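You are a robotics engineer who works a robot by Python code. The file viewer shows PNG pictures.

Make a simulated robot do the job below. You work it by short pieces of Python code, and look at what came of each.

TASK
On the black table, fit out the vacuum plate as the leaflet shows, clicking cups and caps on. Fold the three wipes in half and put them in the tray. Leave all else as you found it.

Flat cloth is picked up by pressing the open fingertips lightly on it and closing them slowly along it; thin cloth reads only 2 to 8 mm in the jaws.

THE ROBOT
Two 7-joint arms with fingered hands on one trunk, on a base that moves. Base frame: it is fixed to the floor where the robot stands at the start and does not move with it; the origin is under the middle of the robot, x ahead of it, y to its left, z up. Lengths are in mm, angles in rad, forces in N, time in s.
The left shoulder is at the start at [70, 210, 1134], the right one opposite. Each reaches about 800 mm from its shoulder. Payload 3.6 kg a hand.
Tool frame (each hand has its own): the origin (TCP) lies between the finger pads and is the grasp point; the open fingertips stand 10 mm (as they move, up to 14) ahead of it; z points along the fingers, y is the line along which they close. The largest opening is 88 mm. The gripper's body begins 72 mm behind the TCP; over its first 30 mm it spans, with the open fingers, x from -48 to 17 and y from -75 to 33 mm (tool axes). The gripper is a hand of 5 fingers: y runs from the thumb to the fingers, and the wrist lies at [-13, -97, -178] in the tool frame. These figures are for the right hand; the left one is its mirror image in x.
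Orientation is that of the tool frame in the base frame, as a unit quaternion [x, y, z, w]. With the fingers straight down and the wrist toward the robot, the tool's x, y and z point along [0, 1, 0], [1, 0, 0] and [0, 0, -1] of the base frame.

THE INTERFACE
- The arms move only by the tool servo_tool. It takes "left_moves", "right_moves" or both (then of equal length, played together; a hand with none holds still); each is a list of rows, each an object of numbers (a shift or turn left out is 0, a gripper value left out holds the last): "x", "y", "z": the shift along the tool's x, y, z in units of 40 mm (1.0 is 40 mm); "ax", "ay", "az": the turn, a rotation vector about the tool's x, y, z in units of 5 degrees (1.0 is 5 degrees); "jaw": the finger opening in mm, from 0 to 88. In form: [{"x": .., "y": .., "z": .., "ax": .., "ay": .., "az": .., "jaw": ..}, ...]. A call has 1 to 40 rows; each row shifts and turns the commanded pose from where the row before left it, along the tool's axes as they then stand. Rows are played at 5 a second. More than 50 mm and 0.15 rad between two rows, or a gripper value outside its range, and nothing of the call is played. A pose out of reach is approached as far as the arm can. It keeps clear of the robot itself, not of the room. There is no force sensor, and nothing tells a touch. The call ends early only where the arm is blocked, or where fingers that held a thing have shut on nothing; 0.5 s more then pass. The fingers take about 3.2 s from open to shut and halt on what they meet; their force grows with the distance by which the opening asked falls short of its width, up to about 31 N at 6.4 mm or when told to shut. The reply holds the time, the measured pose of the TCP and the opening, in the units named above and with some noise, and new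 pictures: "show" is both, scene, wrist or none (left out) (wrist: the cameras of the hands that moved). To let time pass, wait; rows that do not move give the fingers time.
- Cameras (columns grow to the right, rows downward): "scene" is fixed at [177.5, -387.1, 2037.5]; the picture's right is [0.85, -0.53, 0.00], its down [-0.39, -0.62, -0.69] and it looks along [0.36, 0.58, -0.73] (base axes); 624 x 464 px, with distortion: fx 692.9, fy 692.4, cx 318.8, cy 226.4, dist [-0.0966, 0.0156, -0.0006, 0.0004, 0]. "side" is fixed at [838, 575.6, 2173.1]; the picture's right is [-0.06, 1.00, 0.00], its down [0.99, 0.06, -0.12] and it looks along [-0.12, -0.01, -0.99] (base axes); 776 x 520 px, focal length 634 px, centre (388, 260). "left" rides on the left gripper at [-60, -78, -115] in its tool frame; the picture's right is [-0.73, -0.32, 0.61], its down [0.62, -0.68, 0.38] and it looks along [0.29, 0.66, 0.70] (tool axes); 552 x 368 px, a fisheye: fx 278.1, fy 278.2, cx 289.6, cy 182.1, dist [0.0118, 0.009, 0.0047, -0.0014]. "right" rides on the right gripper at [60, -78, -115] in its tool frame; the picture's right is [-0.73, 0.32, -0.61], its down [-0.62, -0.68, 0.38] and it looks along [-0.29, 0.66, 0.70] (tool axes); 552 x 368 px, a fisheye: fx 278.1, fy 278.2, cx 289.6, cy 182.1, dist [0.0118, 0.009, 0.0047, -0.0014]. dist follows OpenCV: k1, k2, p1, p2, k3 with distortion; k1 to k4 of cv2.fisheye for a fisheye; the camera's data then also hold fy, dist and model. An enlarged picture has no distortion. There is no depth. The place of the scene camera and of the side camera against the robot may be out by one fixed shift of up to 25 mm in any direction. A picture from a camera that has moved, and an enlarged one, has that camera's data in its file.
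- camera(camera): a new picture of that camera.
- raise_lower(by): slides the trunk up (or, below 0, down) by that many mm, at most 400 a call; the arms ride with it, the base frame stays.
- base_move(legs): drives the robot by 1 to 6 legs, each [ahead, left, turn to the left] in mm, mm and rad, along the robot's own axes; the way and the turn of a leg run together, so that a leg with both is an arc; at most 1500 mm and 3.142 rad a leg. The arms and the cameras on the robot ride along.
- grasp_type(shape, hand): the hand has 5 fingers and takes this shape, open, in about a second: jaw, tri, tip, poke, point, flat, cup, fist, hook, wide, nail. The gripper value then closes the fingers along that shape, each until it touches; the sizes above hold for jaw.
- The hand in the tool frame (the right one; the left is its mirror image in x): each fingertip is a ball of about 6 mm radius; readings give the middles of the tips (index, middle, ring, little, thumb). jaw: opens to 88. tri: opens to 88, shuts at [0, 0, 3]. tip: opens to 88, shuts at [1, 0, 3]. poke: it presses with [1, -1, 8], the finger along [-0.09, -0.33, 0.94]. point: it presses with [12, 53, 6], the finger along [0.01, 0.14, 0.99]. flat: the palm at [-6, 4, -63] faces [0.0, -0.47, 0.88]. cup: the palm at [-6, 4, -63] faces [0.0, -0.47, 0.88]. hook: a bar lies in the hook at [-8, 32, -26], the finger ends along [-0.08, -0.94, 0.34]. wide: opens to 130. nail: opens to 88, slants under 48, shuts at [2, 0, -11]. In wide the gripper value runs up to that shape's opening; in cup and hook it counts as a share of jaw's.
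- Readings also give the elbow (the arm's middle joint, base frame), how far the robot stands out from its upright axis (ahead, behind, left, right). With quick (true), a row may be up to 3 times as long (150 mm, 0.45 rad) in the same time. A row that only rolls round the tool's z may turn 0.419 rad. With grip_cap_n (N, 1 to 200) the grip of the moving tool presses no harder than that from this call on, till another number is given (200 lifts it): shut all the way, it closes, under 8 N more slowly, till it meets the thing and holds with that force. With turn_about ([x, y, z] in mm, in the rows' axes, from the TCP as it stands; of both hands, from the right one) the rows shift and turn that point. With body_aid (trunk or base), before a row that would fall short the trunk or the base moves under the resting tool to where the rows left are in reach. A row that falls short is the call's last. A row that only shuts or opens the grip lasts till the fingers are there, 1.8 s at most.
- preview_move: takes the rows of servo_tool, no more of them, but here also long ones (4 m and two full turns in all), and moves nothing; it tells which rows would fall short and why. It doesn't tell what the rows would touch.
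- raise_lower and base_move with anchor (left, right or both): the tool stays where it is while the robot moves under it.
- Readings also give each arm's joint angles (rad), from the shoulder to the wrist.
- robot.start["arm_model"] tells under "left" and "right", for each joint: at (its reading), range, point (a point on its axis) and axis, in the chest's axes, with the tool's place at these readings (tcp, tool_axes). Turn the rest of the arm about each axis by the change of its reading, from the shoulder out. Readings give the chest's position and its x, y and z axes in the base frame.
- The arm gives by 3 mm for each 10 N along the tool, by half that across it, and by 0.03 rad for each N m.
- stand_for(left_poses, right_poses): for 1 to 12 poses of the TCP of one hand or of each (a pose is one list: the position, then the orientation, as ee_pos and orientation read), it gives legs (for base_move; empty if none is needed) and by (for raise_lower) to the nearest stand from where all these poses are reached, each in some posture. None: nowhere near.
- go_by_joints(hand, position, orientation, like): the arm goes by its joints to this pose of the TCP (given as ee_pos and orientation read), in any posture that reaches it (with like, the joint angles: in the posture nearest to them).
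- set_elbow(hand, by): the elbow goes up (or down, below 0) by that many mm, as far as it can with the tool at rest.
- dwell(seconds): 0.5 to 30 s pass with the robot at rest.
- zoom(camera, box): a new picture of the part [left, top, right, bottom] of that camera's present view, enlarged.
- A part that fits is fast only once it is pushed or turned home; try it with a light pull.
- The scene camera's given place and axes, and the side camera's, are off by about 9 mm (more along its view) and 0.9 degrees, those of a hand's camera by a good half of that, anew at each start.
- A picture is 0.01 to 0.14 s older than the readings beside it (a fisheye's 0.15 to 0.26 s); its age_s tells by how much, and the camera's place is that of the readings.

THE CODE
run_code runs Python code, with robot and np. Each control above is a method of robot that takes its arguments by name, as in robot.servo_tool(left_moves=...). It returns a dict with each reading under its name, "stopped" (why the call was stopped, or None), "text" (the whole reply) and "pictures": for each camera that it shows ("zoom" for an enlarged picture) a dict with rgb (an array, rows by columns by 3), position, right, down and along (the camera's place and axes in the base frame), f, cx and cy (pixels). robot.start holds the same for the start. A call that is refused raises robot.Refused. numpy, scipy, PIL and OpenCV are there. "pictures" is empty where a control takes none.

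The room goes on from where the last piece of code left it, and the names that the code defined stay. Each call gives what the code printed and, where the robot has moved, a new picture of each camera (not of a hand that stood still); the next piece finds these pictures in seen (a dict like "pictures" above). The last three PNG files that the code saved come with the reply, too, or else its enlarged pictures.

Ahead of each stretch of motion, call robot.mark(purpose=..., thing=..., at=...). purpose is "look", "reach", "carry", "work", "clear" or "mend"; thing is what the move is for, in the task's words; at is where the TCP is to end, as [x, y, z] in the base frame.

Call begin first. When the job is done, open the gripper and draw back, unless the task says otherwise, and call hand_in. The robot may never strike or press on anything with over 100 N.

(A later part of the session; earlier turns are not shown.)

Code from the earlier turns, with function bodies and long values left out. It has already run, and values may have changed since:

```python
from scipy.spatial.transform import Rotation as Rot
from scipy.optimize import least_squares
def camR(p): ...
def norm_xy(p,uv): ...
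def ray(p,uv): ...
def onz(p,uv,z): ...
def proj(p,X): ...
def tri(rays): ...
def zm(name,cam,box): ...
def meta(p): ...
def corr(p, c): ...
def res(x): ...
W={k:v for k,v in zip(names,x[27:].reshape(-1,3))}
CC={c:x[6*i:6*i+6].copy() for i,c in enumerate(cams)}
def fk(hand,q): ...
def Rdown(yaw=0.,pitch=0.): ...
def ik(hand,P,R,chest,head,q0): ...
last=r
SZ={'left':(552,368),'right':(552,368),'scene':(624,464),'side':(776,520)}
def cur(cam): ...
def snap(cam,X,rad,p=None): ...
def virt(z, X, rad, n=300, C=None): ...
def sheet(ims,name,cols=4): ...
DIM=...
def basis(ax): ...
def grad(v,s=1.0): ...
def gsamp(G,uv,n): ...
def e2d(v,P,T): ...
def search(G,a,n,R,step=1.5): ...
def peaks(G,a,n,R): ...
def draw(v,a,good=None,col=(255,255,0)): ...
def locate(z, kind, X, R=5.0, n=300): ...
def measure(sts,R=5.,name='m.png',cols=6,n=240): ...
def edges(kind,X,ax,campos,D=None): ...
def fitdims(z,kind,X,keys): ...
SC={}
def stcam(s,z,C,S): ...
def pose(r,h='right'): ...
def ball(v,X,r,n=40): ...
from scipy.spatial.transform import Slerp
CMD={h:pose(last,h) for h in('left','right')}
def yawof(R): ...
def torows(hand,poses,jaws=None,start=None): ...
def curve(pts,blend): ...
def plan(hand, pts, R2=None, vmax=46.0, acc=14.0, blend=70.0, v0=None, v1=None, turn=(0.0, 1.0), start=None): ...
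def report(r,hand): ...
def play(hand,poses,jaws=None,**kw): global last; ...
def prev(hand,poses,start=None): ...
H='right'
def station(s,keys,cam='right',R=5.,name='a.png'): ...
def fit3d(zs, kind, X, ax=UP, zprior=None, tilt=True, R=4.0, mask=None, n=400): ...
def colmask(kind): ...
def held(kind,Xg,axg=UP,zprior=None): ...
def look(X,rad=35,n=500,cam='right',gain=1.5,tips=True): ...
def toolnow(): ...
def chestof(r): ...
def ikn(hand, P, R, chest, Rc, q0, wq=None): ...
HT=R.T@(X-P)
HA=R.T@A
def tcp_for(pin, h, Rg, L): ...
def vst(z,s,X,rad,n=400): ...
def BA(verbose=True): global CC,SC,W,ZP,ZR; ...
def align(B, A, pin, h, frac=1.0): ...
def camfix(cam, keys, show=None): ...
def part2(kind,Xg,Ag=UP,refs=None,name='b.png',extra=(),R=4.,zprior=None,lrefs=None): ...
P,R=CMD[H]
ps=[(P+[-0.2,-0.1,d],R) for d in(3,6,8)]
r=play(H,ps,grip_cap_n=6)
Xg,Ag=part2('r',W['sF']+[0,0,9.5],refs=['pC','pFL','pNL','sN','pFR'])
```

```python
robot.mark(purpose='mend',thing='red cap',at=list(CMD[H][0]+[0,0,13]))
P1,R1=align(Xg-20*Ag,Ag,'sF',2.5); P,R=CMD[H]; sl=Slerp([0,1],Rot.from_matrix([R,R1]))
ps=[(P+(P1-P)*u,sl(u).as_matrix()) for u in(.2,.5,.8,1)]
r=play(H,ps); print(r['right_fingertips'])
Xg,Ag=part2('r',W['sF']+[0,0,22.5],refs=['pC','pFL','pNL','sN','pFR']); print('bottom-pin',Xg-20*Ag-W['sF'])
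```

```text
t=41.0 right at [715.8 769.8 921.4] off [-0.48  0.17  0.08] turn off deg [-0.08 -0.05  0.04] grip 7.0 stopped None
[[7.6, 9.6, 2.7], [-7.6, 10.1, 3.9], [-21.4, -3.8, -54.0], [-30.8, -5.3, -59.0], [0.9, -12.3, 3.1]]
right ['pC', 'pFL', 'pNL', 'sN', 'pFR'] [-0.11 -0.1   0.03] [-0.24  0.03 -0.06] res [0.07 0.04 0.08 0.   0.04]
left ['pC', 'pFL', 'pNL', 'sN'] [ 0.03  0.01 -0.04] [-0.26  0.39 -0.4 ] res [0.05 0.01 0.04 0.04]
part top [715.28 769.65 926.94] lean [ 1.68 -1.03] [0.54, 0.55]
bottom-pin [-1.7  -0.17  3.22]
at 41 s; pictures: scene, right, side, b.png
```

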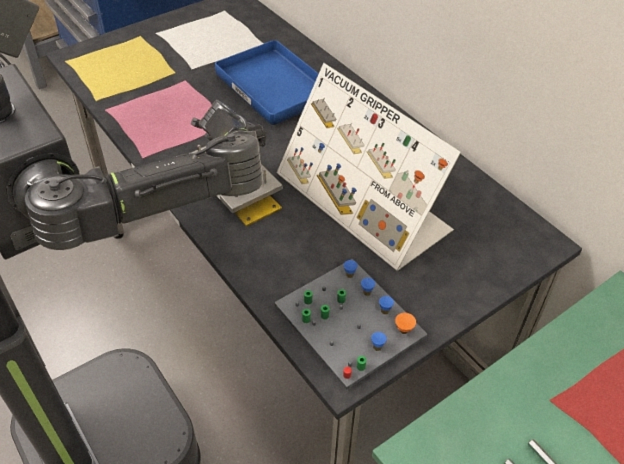

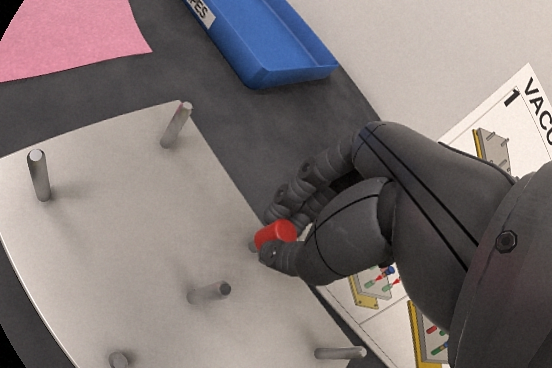

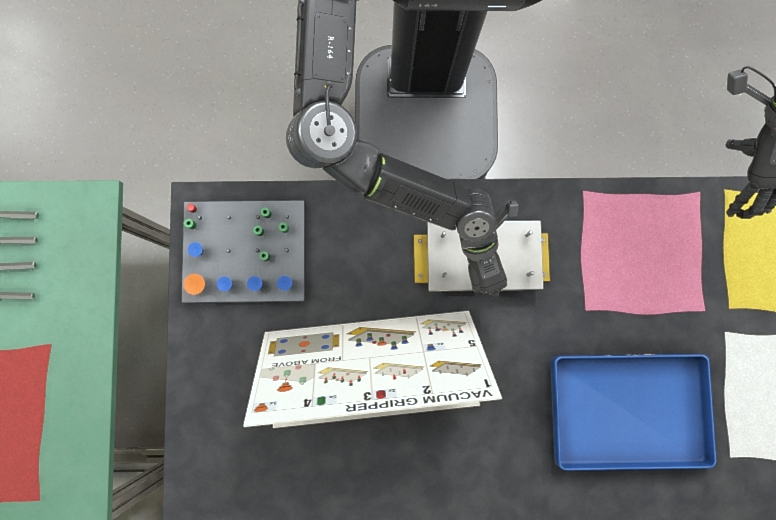

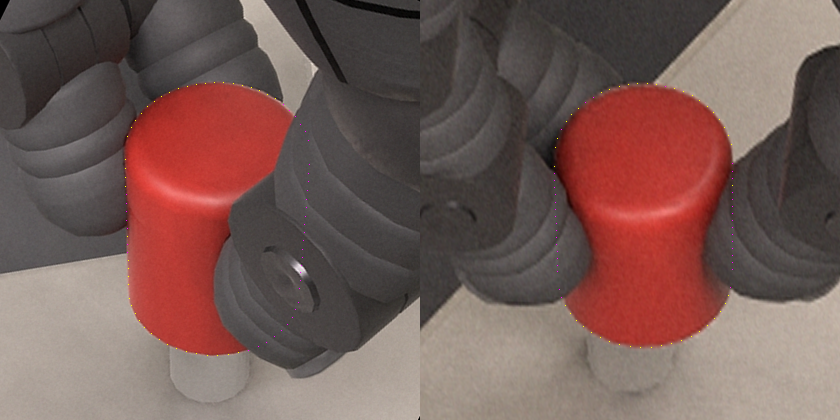

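```python
P1,R1=align(Xg-20*Ag,Ag,'sF',1.5,frac=0.5); P1=P1+[-.3,0,0]
ps=[(P1,R1)]+[(P1-[0,0,d],R1) for d in(2,4.5,7.5,10,11.8)]
r=play(H,ps)
Xg,Ag=part2('r',W['sF']+[0,0,10],name='a.png'); print('bottom-pin',Xg-20*Ag-W['sF'])
assert (Xg-20*Ag-W['sF'])[2]<-8
robot.mark(purpose='work',thing='red cap',at=list(W['sF']+[0,0,17]))
r=play(H,[CMD[H]],24.)
g=W['sF']+[0.8,0.6,23.5]
ps=plan(H,[g],Rdown(.45),vmax=8,acc=5,v1=4)
r=play(H,ps+[ps[-1]],[None]*len(ps)+[0.],grip_cap_n=200); print(r['right_fingertips'])
P,R=toolnow()
Xg,Ag=part2('r',W['sF']+[0,0,10],refs=['pC','pFL','pNL','sN','pFR'],extra=[look(P-[0,0,10],25,420),look(P-[0,0,10],25,420,'left')]); print('bottom-pin',Xg-20*Ag-W['sF'])
```

```text
t=42.5 right at [717.1 769.8 908.4] off [-0.37 -0.13  0.57] turn off deg [-0.05  0.01 -0.04] grip 5.9 stopped None
part top [715.81 769.68 913.89] lean [ 0.11 -2.22] [0.63, 0.12]
bottom-pin [-0.63  0.28 -9.82]
t=44.2 right at [717.1 769.1 908.2] off [-0.37 -0.83  0.37] turn off deg [-0.05  0.01 -0.04] grip 24.2 stopped None
t=47.2 right at [716.8 770.1 927.4] off [-0.4  -0.68  0.17] turn off deg [0.06 0.1  0.05] grip 0.0 stopped None
[[6.4, 4.0, 2.7], [-8.0, -6.9, -2.2], [-20.8, -6.7, -49.2], [-29.8, -6.1, -53.8], [0.1, 4.6, -1.0]]
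right ['pC', 'pFL', 'pNL', 'sN', 'pFR'] [ 0.02 -0.    0.01] [ 0.15 -0.13  0.13] res [0.03 0.01 0.03 0.05 0.01]
left ['pC', 'pFL', 'pNL', 'sN', 'pFR'] [-0.03 -0.05  0.01] [-0.7   1.17 -0.35] res [0.19 0.11 0.06 0.14 2.48]
part top [716.81 769.87 912.66] lean [-0.34  0.06] [0.55, 0.39]
bottom-pin [  0.53  -0.33 -11.06]
at 47 s; pictures: scene, right, side, a.png, b.png
```

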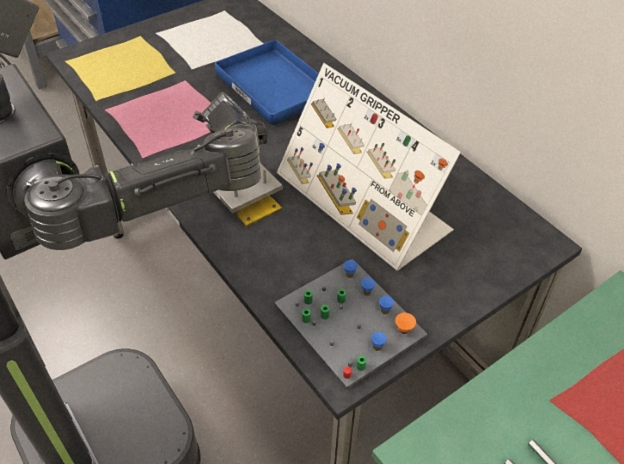

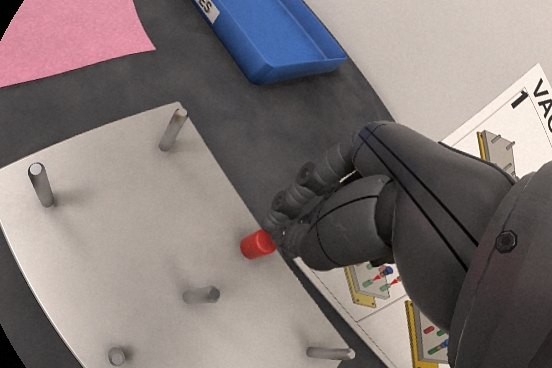

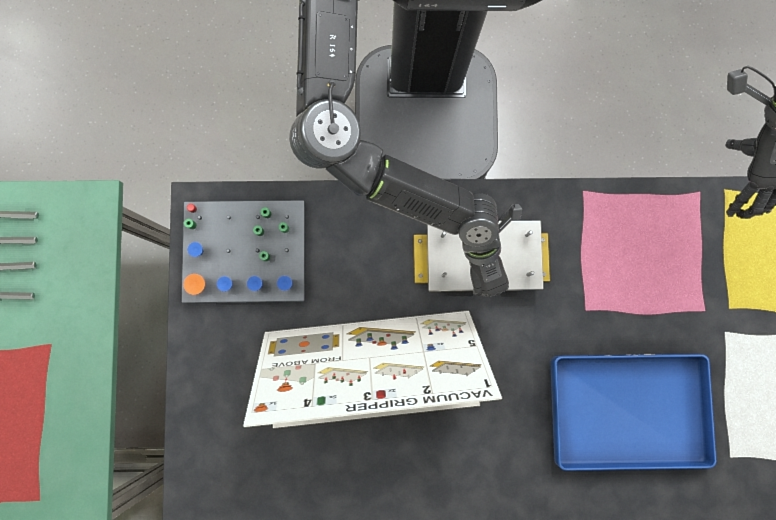

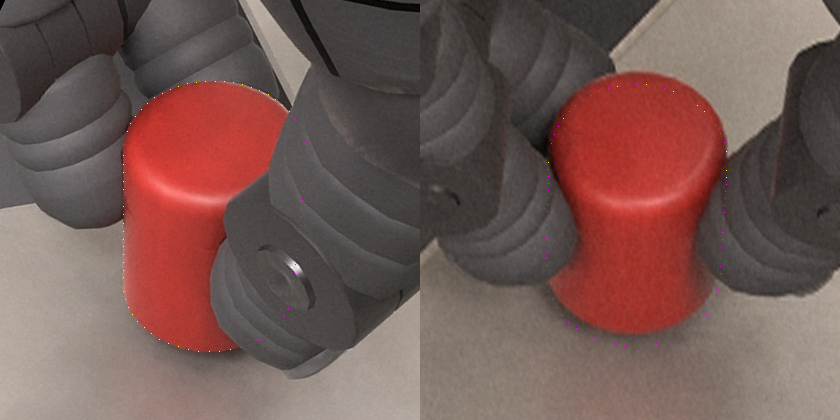

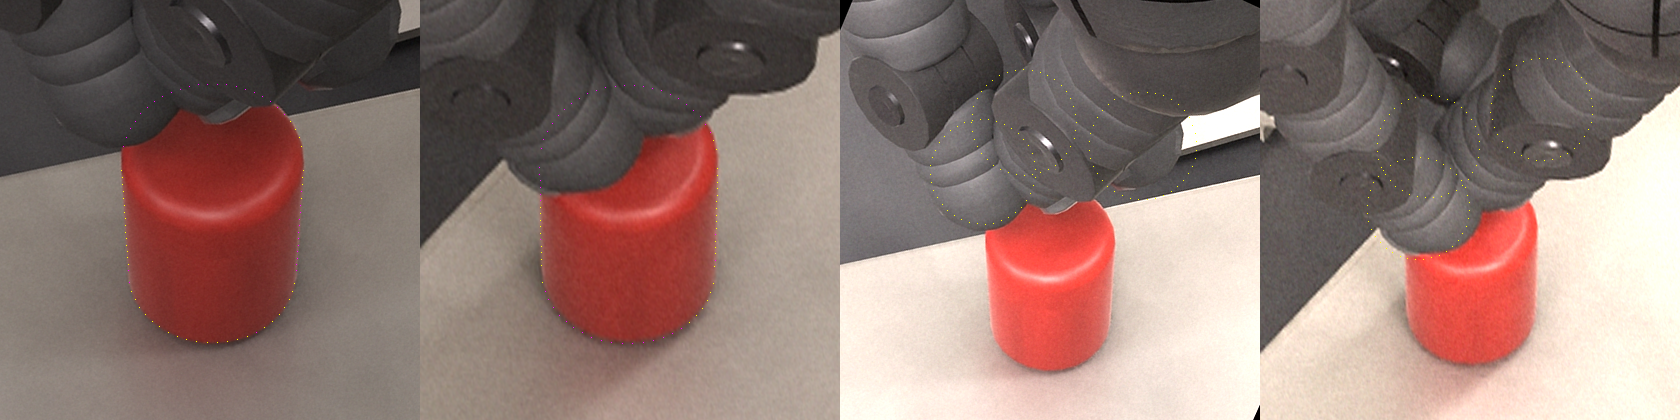

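```python
def camfix(cam,keys,show=None):
    p=cur(cam); pre=[]; ims=[]
    for k in keys:
        D=DIM[k[0]]; z=snap(cam,W[k]-[0,0,D['L']/2 if k[0] not in 'bo' else 6],max(D['L']/2+10,D['r']+10),p)
        if z is None: continue
        uv,im,q,s=locate(z,k[0],W[k],R=2.5); ims.append(im)
        if q>0.55: pre.append((k,ray(corr(z,CC[cam]),uv)))
    def f(x):
        Rr=Rot.from_rotvec(x[:3]).as_matrix(); o=[]
        for k,(c,d) in pre:
            w=W[k]-c-x[3:]; d=Rr@d; o.append((w-d*(w@d))/0.08)
        return np.concatenate(o+[x[:3]/0.0015,x[3:]/0.8])
    while True:
        so=least_squares(f,np.zeros(6),loss='soft_l1',x_scale='jac'); e=np.linalg.norm(so.fun[:-6].reshape(-1,3),axis=1)*.08
        if len(pre)>2 and e.max()>0.25: pre.pop(int(e.argmax()))
        else: break
    SC['now'+cam]=so.x
    print(cam,[k for k,_ in pre],np.degrees(so.x[:3]),so.x[3:],'res',e)
    if show: sheet(ims,show,6)
Xg,Ag=part2('r',W['sF']+[0,0,9],refs=['pC','pFL','pNL','sN','pFR']); print('rest: bottom-pin',Xg-20*Ag-W['sF'])
Rg=CMD[H][1]; xy=(W['sF']-Rg@np.array([5.4,4.2,0]))[:2]+[.3,.6]
ps=[(np.r_[(xy+CMD[H][0][:2])/2,926.5],Rg)]+[(np.r_[xy,z],Rg) for z in(924.5,921.5,919,916.5,914.5)]
r=play(H,ps); print(r['right_fingertips'])
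P,R=toolnow()
Xg,Ag=part2('r',W['sF']+[0,0,8.5],refs=['pC','pFL','pNL','sN','pFR'],extra=[look(P-[0,0,10],25,420),look(P-[0,0,10],25,420,'left')]); print('bottom-pin',Xg-20*Ag-W['sF'])
```

```text
right ['pC', 'pFL', 'pNL', 'sN', 'pFR'] [ 0.02 -0.    0.01] [ 0.14 -0.13  0.13] res [0.03 0.01 0.02 0.05 0.01]
left ['pC', 'pFL', 'pNL', 'sN'] [ 0.06  0.01 -0.02] [-0.03  0.25 -0.59] res [0.04 0.   0.01 0.03]
part top [716.77 769.89 912.94] lean [0.08 0.02] [0.56, 0.59]
rest: bottom-pin [  0.34  -0.3  -10.79]
t=49.1 right at [715.2 764.1 920.3] off [-0.06  0.01  5.8 ] turn off deg [ 0.45 -0.15  0.05] grip 0.0 stopped None
[[9.1, 3.3, 4.3], [-7.7, -5.9, -1.7], [-21.2, -5.1, -50.8], [-31.1, -5.9, -56.8], [1.1, 1.1, -1.4]]
right ['pC', 'pFL', 'pNL', 'sN', 'pFR'] [0.   0.02 0.04] [-0.19  0.24  0.22] res [0.01 0.04 0.05 0.07 0.01]
left ['pC', 'pFL', 'pNL', 'sN'] [0.03 0.05 0.03] [-0.19  0.58 -0.43] res [0.08 0.08 0.05 0.02]
part top [716.43 771.56 912.2 ] lean [-0.04  4.69] [0.39, 0.56]
bottom-pin [  0.05  -0.25 -11.47]
at 49 s; pictures: scene, right, side, b.png
```

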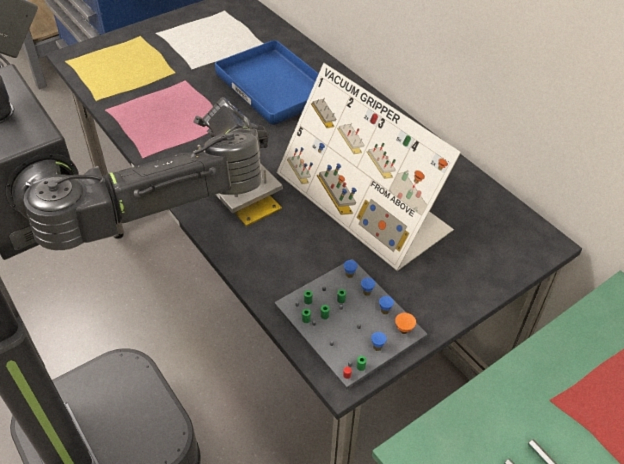

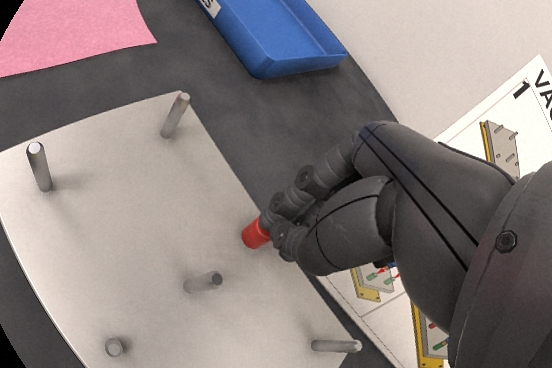

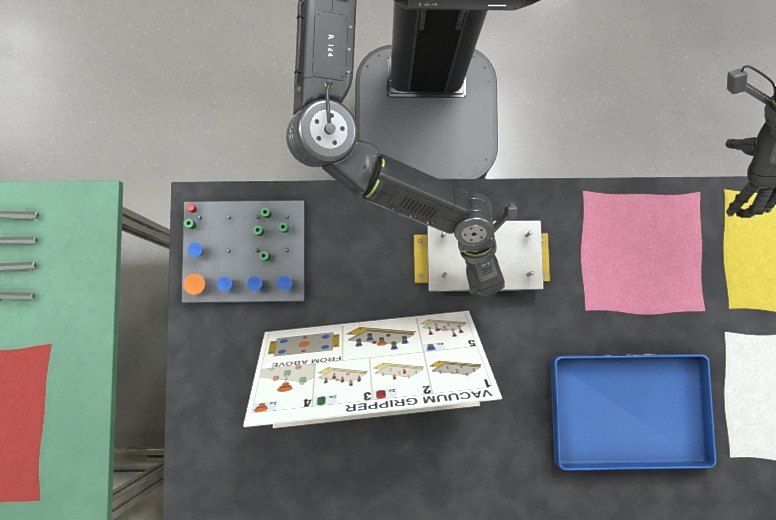

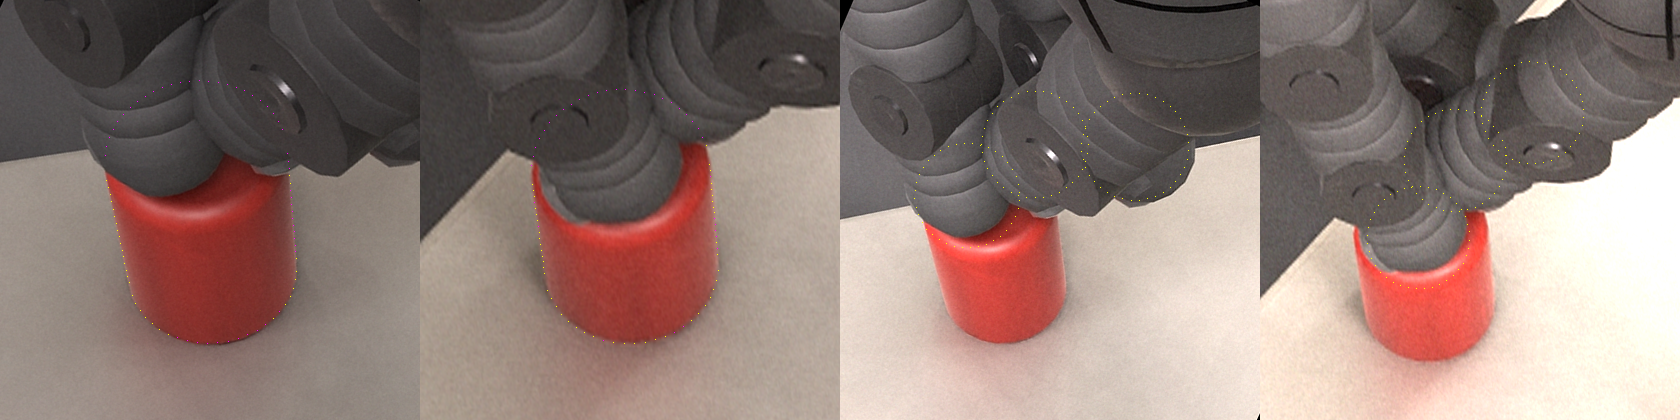

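```python
P,R=CMD[H]
ps=[(P+d,R) for d in([.4,-1.2,-.5],[.8,-2.2,-1.8],[1,-2.6,-3.5])]
r=play(H,ps); print(r['right_fingertips'])
P,R=toolnow()
Xg,Ag=part2('r',W['sF']+[0,0,8.2],refs=['pC','pFL','pNL','sN','pFR'],extra=[look(P-[0,0,10],25,420),look(P-[0,0,10],25,420,'left')]); print('bottom-pin',Xg-20*Ag-W['sF'])
```

```text
t=50.0 right at [715.7 763.9 920.1] off [-0.56  2.41  9.1 ] turn off deg [ 0.64 -0.27  0.11] grip 1.1 stopped None
[[9.1, 3.3, 4.3], [-7.7, -5.9, -1.7], [-21.2, -5.1, -50.8], [-31.1, -5.9, -56.8], [0.4, 0.4, -1.3]]
right ['pC', 'pFL', 'pNL', 'sN', 'pFR'] [-0.01  0.02 -0.01] [-0.02 -0.29  0.29] res [0.02 0.02 0.05 0.06 0.01]
left ['pC', 'pFL', 'pNL', 'sN'] [0.02 0.01 0.01] [ 0.21  0.16 -0.64] res [0.04 0.04 0.05 0.03]
part top [716.47 770.19 911.68] lean [0.05 0.  ] [0.55, 0.5]
bottom-pin [  0.05   0.01 -12.05]
at 50 s; pictures: scene, side, b.png
```

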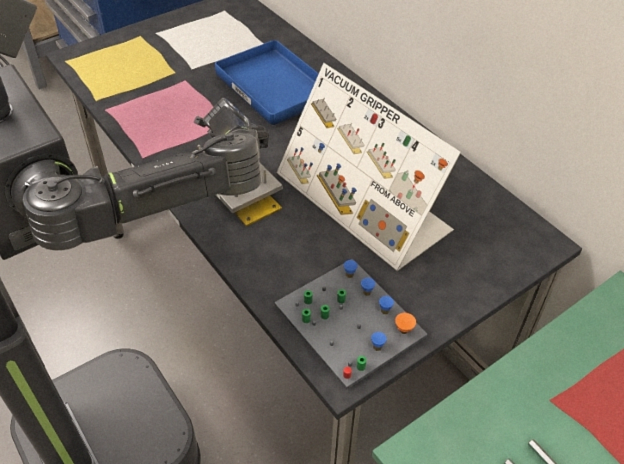

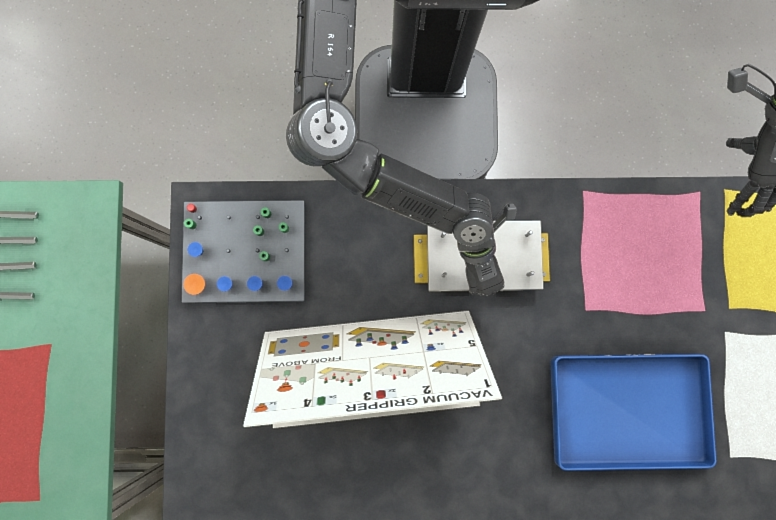

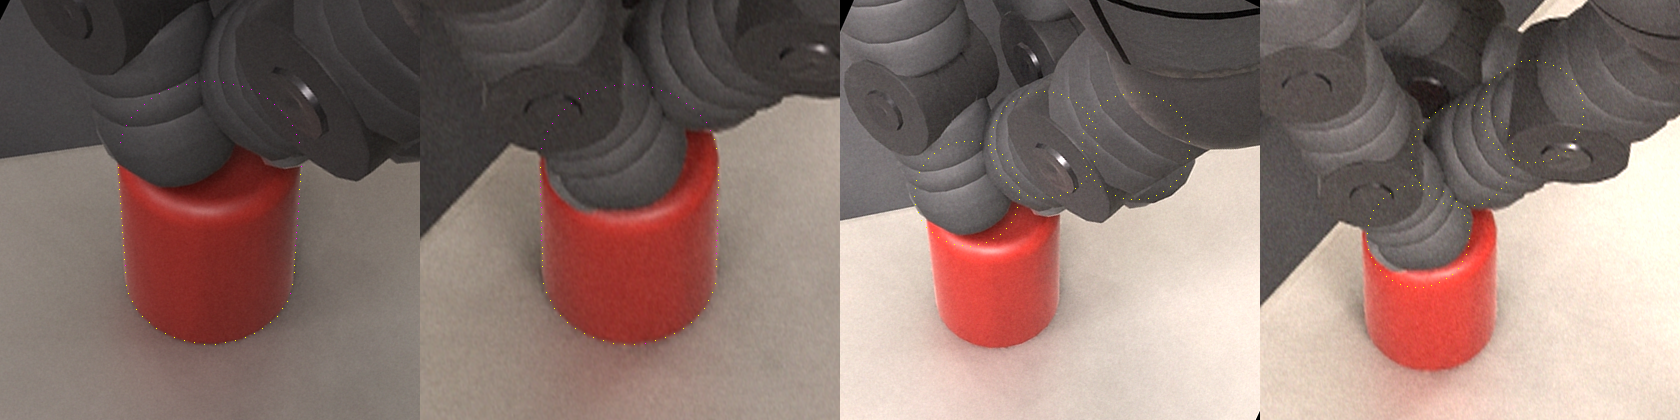

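```python
P,R=CMD[H]; c=W['sF'][:2]+[.4,.2]
ps=[(np.r_[P[:2]+[-.4,1.2],916],R),(np.r_[P[:2]+[-.6,2.4],921.5],R),(np.r_[(P[:2]+c)/2+[0,1],925],R),(np.r_[c,925.5],R)]
r=play(H,ps+[ps[-1]],[None,None,None,25.,25.]); print(r['right_fingertips'])
ps=plan(H,[np.r_[c,ZP+16.8]],vmax=8,acc=5,v1=3)
r=play(H,ps+[ps[-1]],[None]*len(ps)+[0.],grip_cap_n=6); print(r['right_fingertips'])
P,R=CMD[H]
r=play(H,[(P+[0,0,1.5],R),(P+[0,0,3],R)])
Xg,Ag=part2('r',W['sF']+[0,0,8.2],refs=['pC','pFL','pNL','sN','pFR']); print('bottom-pin',Xg-20*Ag-W['sF'])
```

```text
t=51.6 right at [716.1 769.7 926.4] off [-0.7  -0.68  0.9 ] turn off deg [0.06 0.1  0.05] grip 27.3 stopped None
[[8.0, 20.1, 3.8], [-6.2, 17.5, 3.7], [-20.9, -5.7, -46.1], [-30.5, -7.2, -52.1], [-1.7, -21.3, 1.1]]
t=54.3 right at [716.4 769.5 909. ] off [-0.4  -0.88  0.47] turn off deg [-0.1   0.06  0.05] grip 7.7 stopped None
[[7.9, 10.6, 2.3], [-7.0, 11.2, 3.8], [-20.6, -6.6, -51.1], [-29.8, -7.3, -55.4], [-0.3, -10.9, 3.1]]
t=55.3 right at [716.4 769.8 910.1] off [-0.4  -0.58 -1.43] turn off deg [0.02 0.26 0.05] grip 8.1 stopped None
right ['pC', 'pFL', 'pNL', 'sN', 'pFR'] [0.02 0.02 0.01] [-0.11 -0.19  0.36] res [0.06 0.04 0.05 0.04 0.01]
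left ['pC', 'pFL', 'pNL', 'sN'] [ 0.05  0.02 -0.01] [-0.14  0.22 -0.69] res [0.06 0.01 0.01 0.04]
part top [716.32 770.34 911.89] lean [-0.09  0.27] [0.52, 0.52]
bottom-pin [ -0.05   0.07 -11.84]
at 55 s; pictures: scene, right, side, b.png
```

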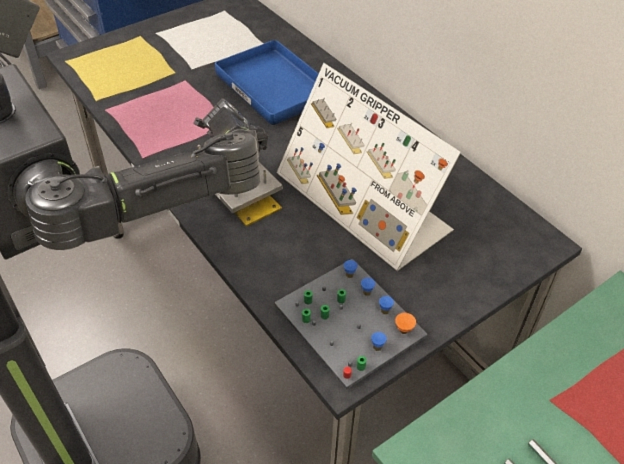

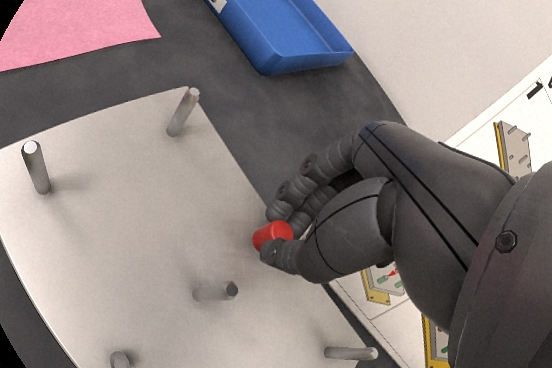

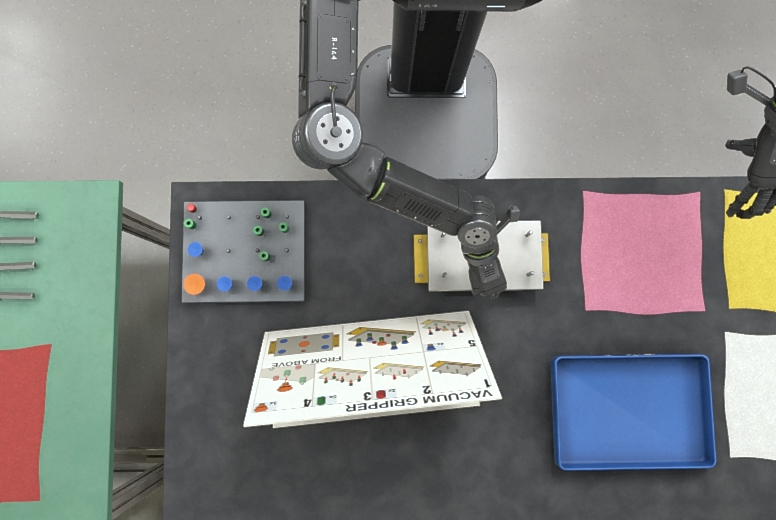

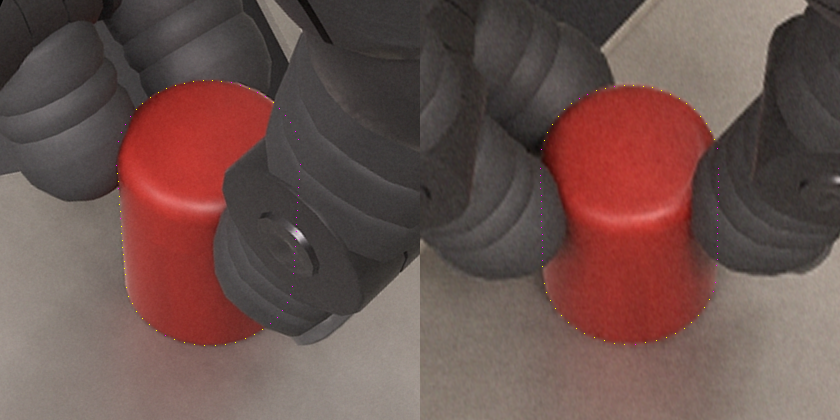

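```python
def simq(ps,hand='right',step=2):
    ch,Rc=chestof(last); q=np.array(last[hand+'_joint angles']); out=[]
    for P,R in ps[::-1][::step][::-1]:
        q,e,m=ikn(hand,P,R,ch,Rc,q); out.append((e,m,abs(q[5])))
    o=np.array(out); print('worst miss',o[:,0].max().round(1),'least margin',o[:,1].min().round(2),'least wrist bend',o[:,2].min().round(2),'end',q)
def reach(k,yaw,hz,up,jaw,thing,zt=975,rel=None,dry=False):
    # let go, rise, go over to part k and down around it
    P=CMD[H][0]; g=np.r_[W[k][:2]+[.4,.1],ZR+hz]
    ps=plan(H,[[P[0],P[1],up],[g[0],g[1]+110,zt],[g[0],g[1],935],g],Rdown(yaw),blend=38,turn=(0.08,.8),v0=10,v1=4,acc=13)
    print(len(ps),prev(H,ps).split('\n')[0]); simq(ps)
    if dry: print(np.array([p for p,_ in ps]).round()); return
    robot.mark(purpose='clear',thing=rel[1],at=[P[0],P[1],up]); play(H,[CMD[H]],float(rel[0]))
    robot.mark(purpose='reach',thing=thing,at=list(g))
    r=play(H,ps,[None]*3+[float(jaw) if jaw!=rel[0] else None]*(len(ps)-3)); print(r['right_joint angles'],r['chest position'])
    P,R=toolnow(); print('part in tool',R.T@(W[k]-P),r['right_fingertips'])
reach('r1',-.95,16.8,985,26,'red cap',rel=(26,'red cap'),dry=True)
```

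```text
21 every row is in reach
worst miss 0.0 least margin 0.02 least wrist bend 0.85 end [ 1.58  1.44 -2.22  1.76 -2.5   0.98 -1.3 ]
[[717. 770. 921.]
 [717. 770. 942.]
 [715. 763. 973.]
 [706. 725. 984.]
 [697. 684. 983.]
 [687. 642. 982.]
 [678. 601. 982.]
 [668. 560. 981.]
 [659. 519. 980.]
 [649. 478. 979.]
 [640. 437. 978.]
 [630. 395. 977.]
 [620. 354. 977.]
 [611. 313. 976.]
 [604. 272. 972.]
 [602. 231. 960.]
 [602. 192. 945.]
 [602. 166. 917.]
 [602. 162. 890.]
 [602. 162. 874.]
 [602. 162. 871.]]
at 55 s; pictures: scene, side
```

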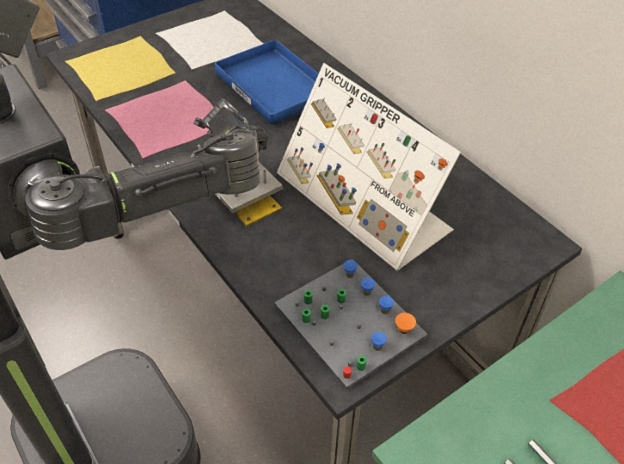

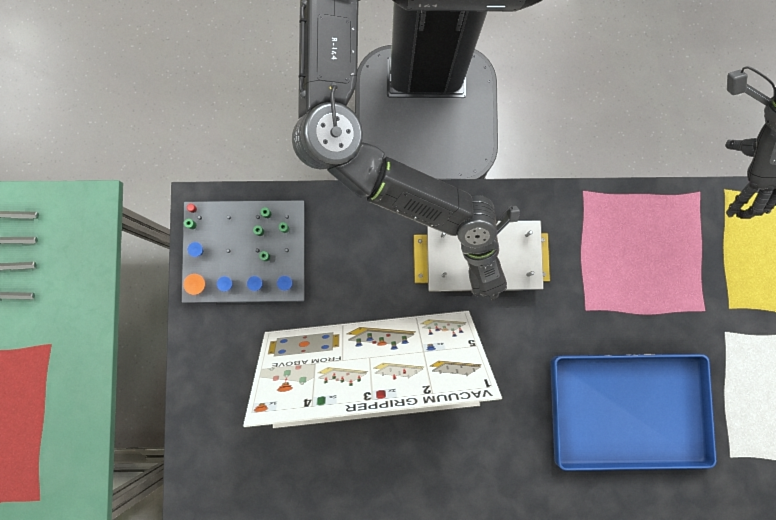

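```python
def plan(hand,pts,R2=None,vmax=46.,acc=14.,blend=70.,v0=None,v1=None,turn=(0.,1.),start=None,dec=None):
    P,R=start or CMD[hand]; R2=R if R2 is None else R2; out,s=curve([P]+list(pts),blend); L=s[-1]
    ang=Rot.from_matrix(R.T@R2).magnitude(); v0=v0 or acc; v1=v1 or acc*.7; dec=dec or acc
    for n in range(1,200):
        i=np.arange(n); v=np.minimum(vmax,np.minimum(v0+acc*i,v1+dec*(n-1-i)))
        if v.sum()<L: continue
        u=np.cumsum(v)/v.sum(); w=np.clip((u-turn[0])/(turn[1]-turn[0]),0,1); w=.6*w+.4*w*w*(3-2*w)
        if np.max(np.diff(np.r_[0,w]))*ang<0.145: break
    sl=Slerp([0,1],Rot.from_matrix([R,R2]))
    return [(np.array([np.interp(a*L,s,out[:,j]) for j in range(3)]),sl(b).as_matrix()) for a,b in zip(u,w)]
def reach(k,yaw,hz,up,jaw,thing,zt=975,rel=None,dry=False,turn=(.22,.93)):
    P=CMD[H][0]; g=np.r_[W[k][:2]+[.4,.1],ZR+hz]
    ps=plan(H,[[P[0],P[1],up],[(g[0]*2+P[0])/3+15,g[1]+170,zt],[g[0],g[1],950],g],Rdown(yaw),blend=38,turn=turn,v0=10,v1=4,acc=13,dec=7)
    t=prev(H,ps).split('\n')[0]; print(len(ps),t); simq(ps)
    if dry: print(np.array([p for p,_ in ps]).round()[-8:]); return
    assert t.startswith('every')
    robot.mark(purpose='clear',thing=rel[1],at=[P[0],P[1],up]); play(H,[CMD[H]],float(rel[0]))
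    robot.mark(purpose='reach',thing=thing,at=list(g))
    r=play(H,ps,[None]*3+[float(jaw) if jaw!=rel[0] else None]*(len(ps)-3)); print(r['right_joint angles'],r['chest position'])
    P,R=toolnow(); print('part in tool',R.T@(W[k]-P),r['right_fingertips'])
reach('r1',-.95,16.8,985,26,'red cap',rel=(26,'red cap'),dry=True)
```

```text
21 every row is in reach
worst miss 0.0 least margin 0.23 least wrist bend 0.85 end [ 1.58  1.44 -2.22  1.76 -2.5   0.98 -1.3 ]
[[633. 264. 965.]
 [620. 220. 959.]
 [608. 184. 951.]
 [602. 165. 928.]
 [602. 162. 904.]
 [602. 162. 886.]
 [602. 162. 875.]
 [602. 162. 871.]]
at 55 s; pictures: scene, side
```

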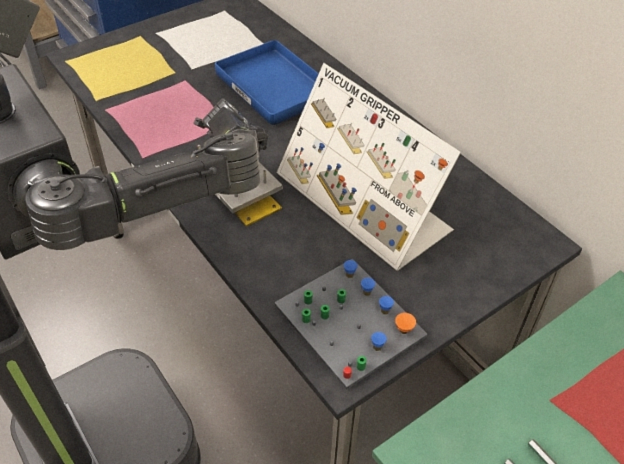

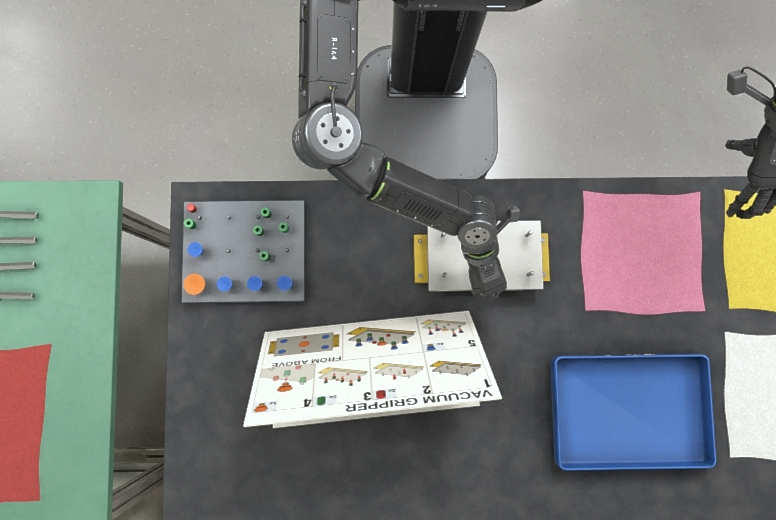

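```python
reach('r1',-.95,16.8,985,26,'red cap',rel=(26,'red cap'))
P,R=toolnow(); X,A,ims,q=held('r',W['r1'],zprior=(ZR+20,0.03)); print('seen in tool',R.T@(X-P),q); sheet(ims+[look(P,n=400)],'a.png')
```

```text
21 every row is in reach
worst miss 0.0 least margin 0.23 least wrist bend 0.85 end [ 1.58  1.44 -2.22  1.76 -2.5   0.98 -1.3 ]
t=56.9 right at [716.2 769.7 911.5] off [-0.6  -0.68 -0.03] turn off deg [0.06 0.1  0.05] grip 23.8 stopped None
t=62.3 right at [600.8 162.6 870.7] off [-0.7   0.1   0.11] turn off deg [ 0.14 -0.07  0.32] grip 24.0 stopped None
[1.48, 1.473, -2.073, 1.789, -2.499, 0.998, -1.34] [148.7, 665.9, 1230.7]
part in tool [ 0.15  0.04 -3.19] [[7.7, 19.3, 2.9], [-6.9, 18.0, 2.9], [-20.7, -6.2, -45.8], [-31.1, -6.7, -52.4], [0.9, -20.0, 3.4]]
seen in tool [ 1.76 -0.13 -3.23] [0.96]
at 62 s; pictures: scene, right, side, a.png
```

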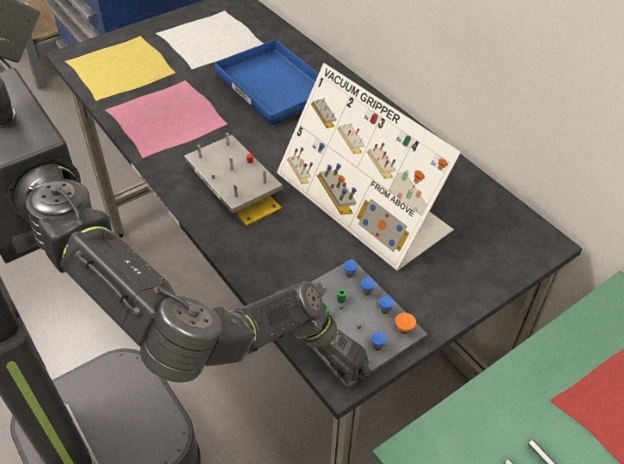

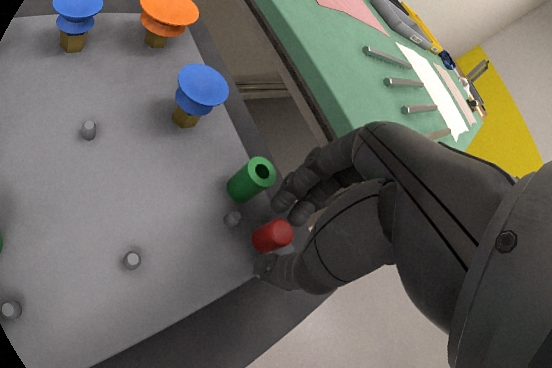

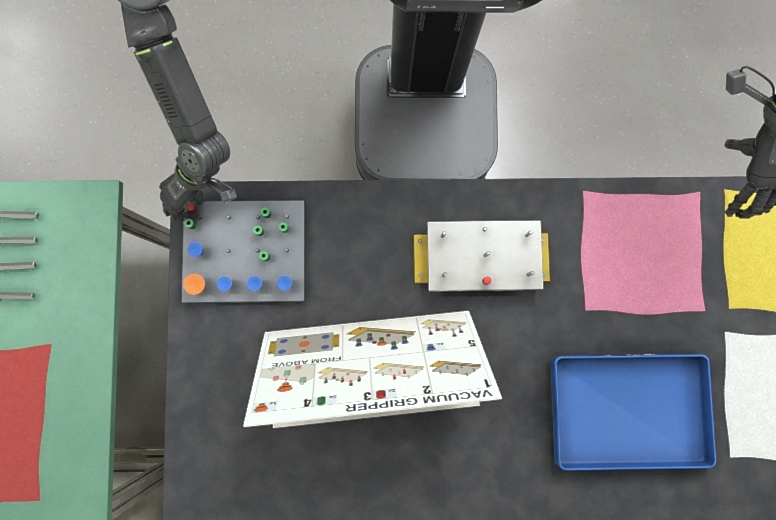

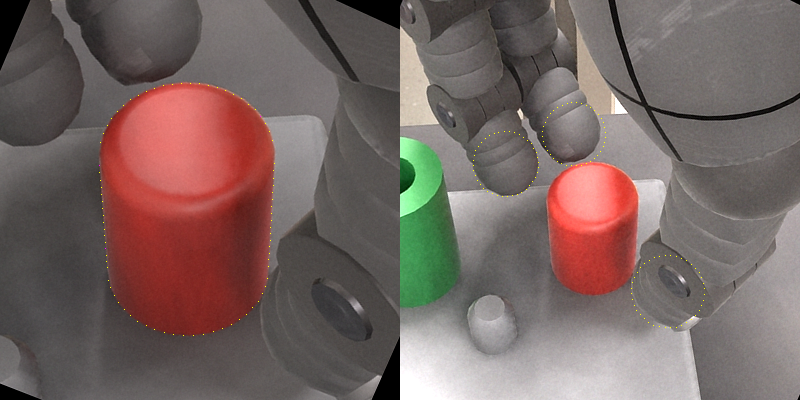

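```python
def grip(k,f=7,cen=(0.2,-0.3),name='a.png'):
    # centre on the part as the hand camera sees it, close, and measure it in the hand
    global HT,HA
    kind=k[0]; zt=W[k][2]
    P,R=toolnow(); X,A,ims,q=held(kind,W[k],zprior=(zt,0.03)); t=R.T@(X-P); print('seen in tool',t,q)
    assert q[0]>0.5 and np.hypot(*t[:2])<4
    d=R@np.r_[t[:2]-cen,0]; Pc,Rc=CMD[H]
    if np.linalg.norm(d)<0.7: d*=0
    ps=[(Pc+d,Rc)]*(2 if d.any() else 1)
    r=play(H,ps,[0.]*len(ps),grip_cap_n=f); print(r['right_fingertips'])
    P,R=toolnow(); X,A,ims2,q=held(kind,X,zprior=(zt,0.03)); HT=R.T@(X-P); HA=R.T@A; print('held',HT,'lean',np.degrees(A[:2]),q); sheet(ims+ims2,name)
    return q[0]>0.4 and np.hypot(*HT[:2])<3 and np.degrees(np.hypot(*A[:2]))<8
def carry(pin,yaw,L,h,thing,zt=985,zup=950,turn=(0.1,.85),depth=12,slow=0):
    Rg=Rdown(yaw); g=W[pin]+[0,0,h]-Rg@(HT-L*np.array([0,0,-1.])); P=CMD[H][0]
    ps=plan(H,[[P[0],P[1],zup],[(g[0]+P[0])/2+15,g[1]-230,zt],[g[0],g[1],zt],g],Rg,blend=38,turn=turn,v0=7 if not slow else slow,v1=5,acc=12 if not slow else 9,dec=9)
    t=prev(H,ps).split('\n')[0]; print(len(ps),t); simq(ps); assert t.startswith('every')
    robot.mark(purpose='carry',thing=thing,at=list(g-[0,0,h+depth]))
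    r=play(H,ps); print(r['right_fingertips'],r['right_joint angles'],r['chest position'])
def snap(cam,X,rad,p=None):
    p=p or cur(cam); pc=corr(p,CC[cam]); X=np.array(X,float)
    d=X-pc['position']; d/=np.linalg.norm(d); a=np.cross(d,[0.1,0.2,1]); a/=np.linalg.norm(a); b=np.cross(d,a)
    t=np.linspace(0,2*np.pi,16); uv=proj(pc,X+rad*(np.outer(np.cos(t),a)+np.outer(np.sin(t),b)))
    w,h=SZ[cam]; lo=np.maximum(uv.min(0),0); hi=np.minimum(uv.max(0),[w,h])
    for i in(0,1):
        over=max(uv[:,i].max()-(w,h)[i],-uv[:,i].min())
        if over>0 and cam in('left','right'):   # a narrow box at the rim: the square enlargement reaches past it
            if over>70: return None
            if uv[:,i].min()<0: lo[i],hi[i]=0,max(hi[i],12)
            else: lo[i],hi[i]=min(lo[i],(w,h)[i]-12),(w,h)[i]
            j=1-i; c=(lo[j]+hi[j])/2; half=max((hi[j]-lo[j])/2,(hi[i]-lo[i])/2+over*1.3+4); lo[j],hi[j]=max(c-half,0),min(c+half,(w,h)[j])
    if np.any(hi-lo<4): return None
    for i in (0,1):
        if hi[i]-lo[i]<24:
            c=np.clip((hi[i]+lo[i])/2,12,(w,h)[i]-12); lo[i],hi[i]=c-12,c+12
    z=robot.zoom(camera=cam,box=[int(lo[0]),int(lo[1]),int(np.ceil(hi[0])),int(np.ceil(hi[1]))])['pictures']['zoom']; z['cam']=cam
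    return z
W['rF']=W['sF']+[0,0,8]
if grip('r1'):
    carry('sN',0.7,20,4,'red cap',turn=(.05,.8))
    P,R=toolnow(); refs=['pC','pFL','pNL','rF','pFR','pNR']
    Xg,Ag=part2('r',P+R@HT,refs=refs); print('bottom-pin',Xg-20*Ag-W['sN'])
```

```text
seen in tool [ 1.73 -0.09 -3.18] [0.98]
t=63.3 right at [602.3 163.4 871.4] off [-0.56  0.17  0.8 ] turn off deg [ 0.14 -0.07  0.32] grip 6.6 stopped None
[[8.1, 9.7, 3.5], [-6.9, 11.6, 3.7], [-20.7, -6.2, -45.8], [-31.1, -6.7, -52.4], [-0.1, -11.0, 3.7]]
held [ 0.02  0.14 -2.41] lean [-0.55  0.92] [0.61]
23 every row is in reach
worst miss 0.0 least margin 0.24 least wrist bend 0.8 end [ 1.61  0.25 -2.03  1.81 -2.35  0.84 -1.8 ]
t=69.3 right at [612.4 762.9 925.8] off [-0.28  0.52  0.48] turn off deg [-0.1   0.05 -0.01] grip 7.3 stopped None
[[7.0, 9.8, 2.7], [-7.1, 11.3, 2.7], [-21.1, -4.3, -54.3], [-31.0, -4.4, -58.3], [-0.1, -11.0, 3.7]] [1.482, 0.311, -1.857, 1.845, -2.367, 0.97, -1.941] [149.5, 667.9, 1223.5]
right ['pFL', 'pNL', 'pNR'] [ 0.01 -0.01  0.02] [0.27 0.42 0.12] res [0. 0. 0.]
left ['pC', 'pFL', 'pNL', 'rF', 'pFR'] [0.02 0.06 0.02] [ 0.17  0.27 -0.41] res [0.08 0.08 0.06 0.02 0.02]
part top [613.03 763.78 927.82] lean [-0.1   2.39] [0.5, 0.46]
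bottom-pin [0.29 0.47 4.1 ]
at 69 s; pictures: scene, right, side, a.png, b.png
```

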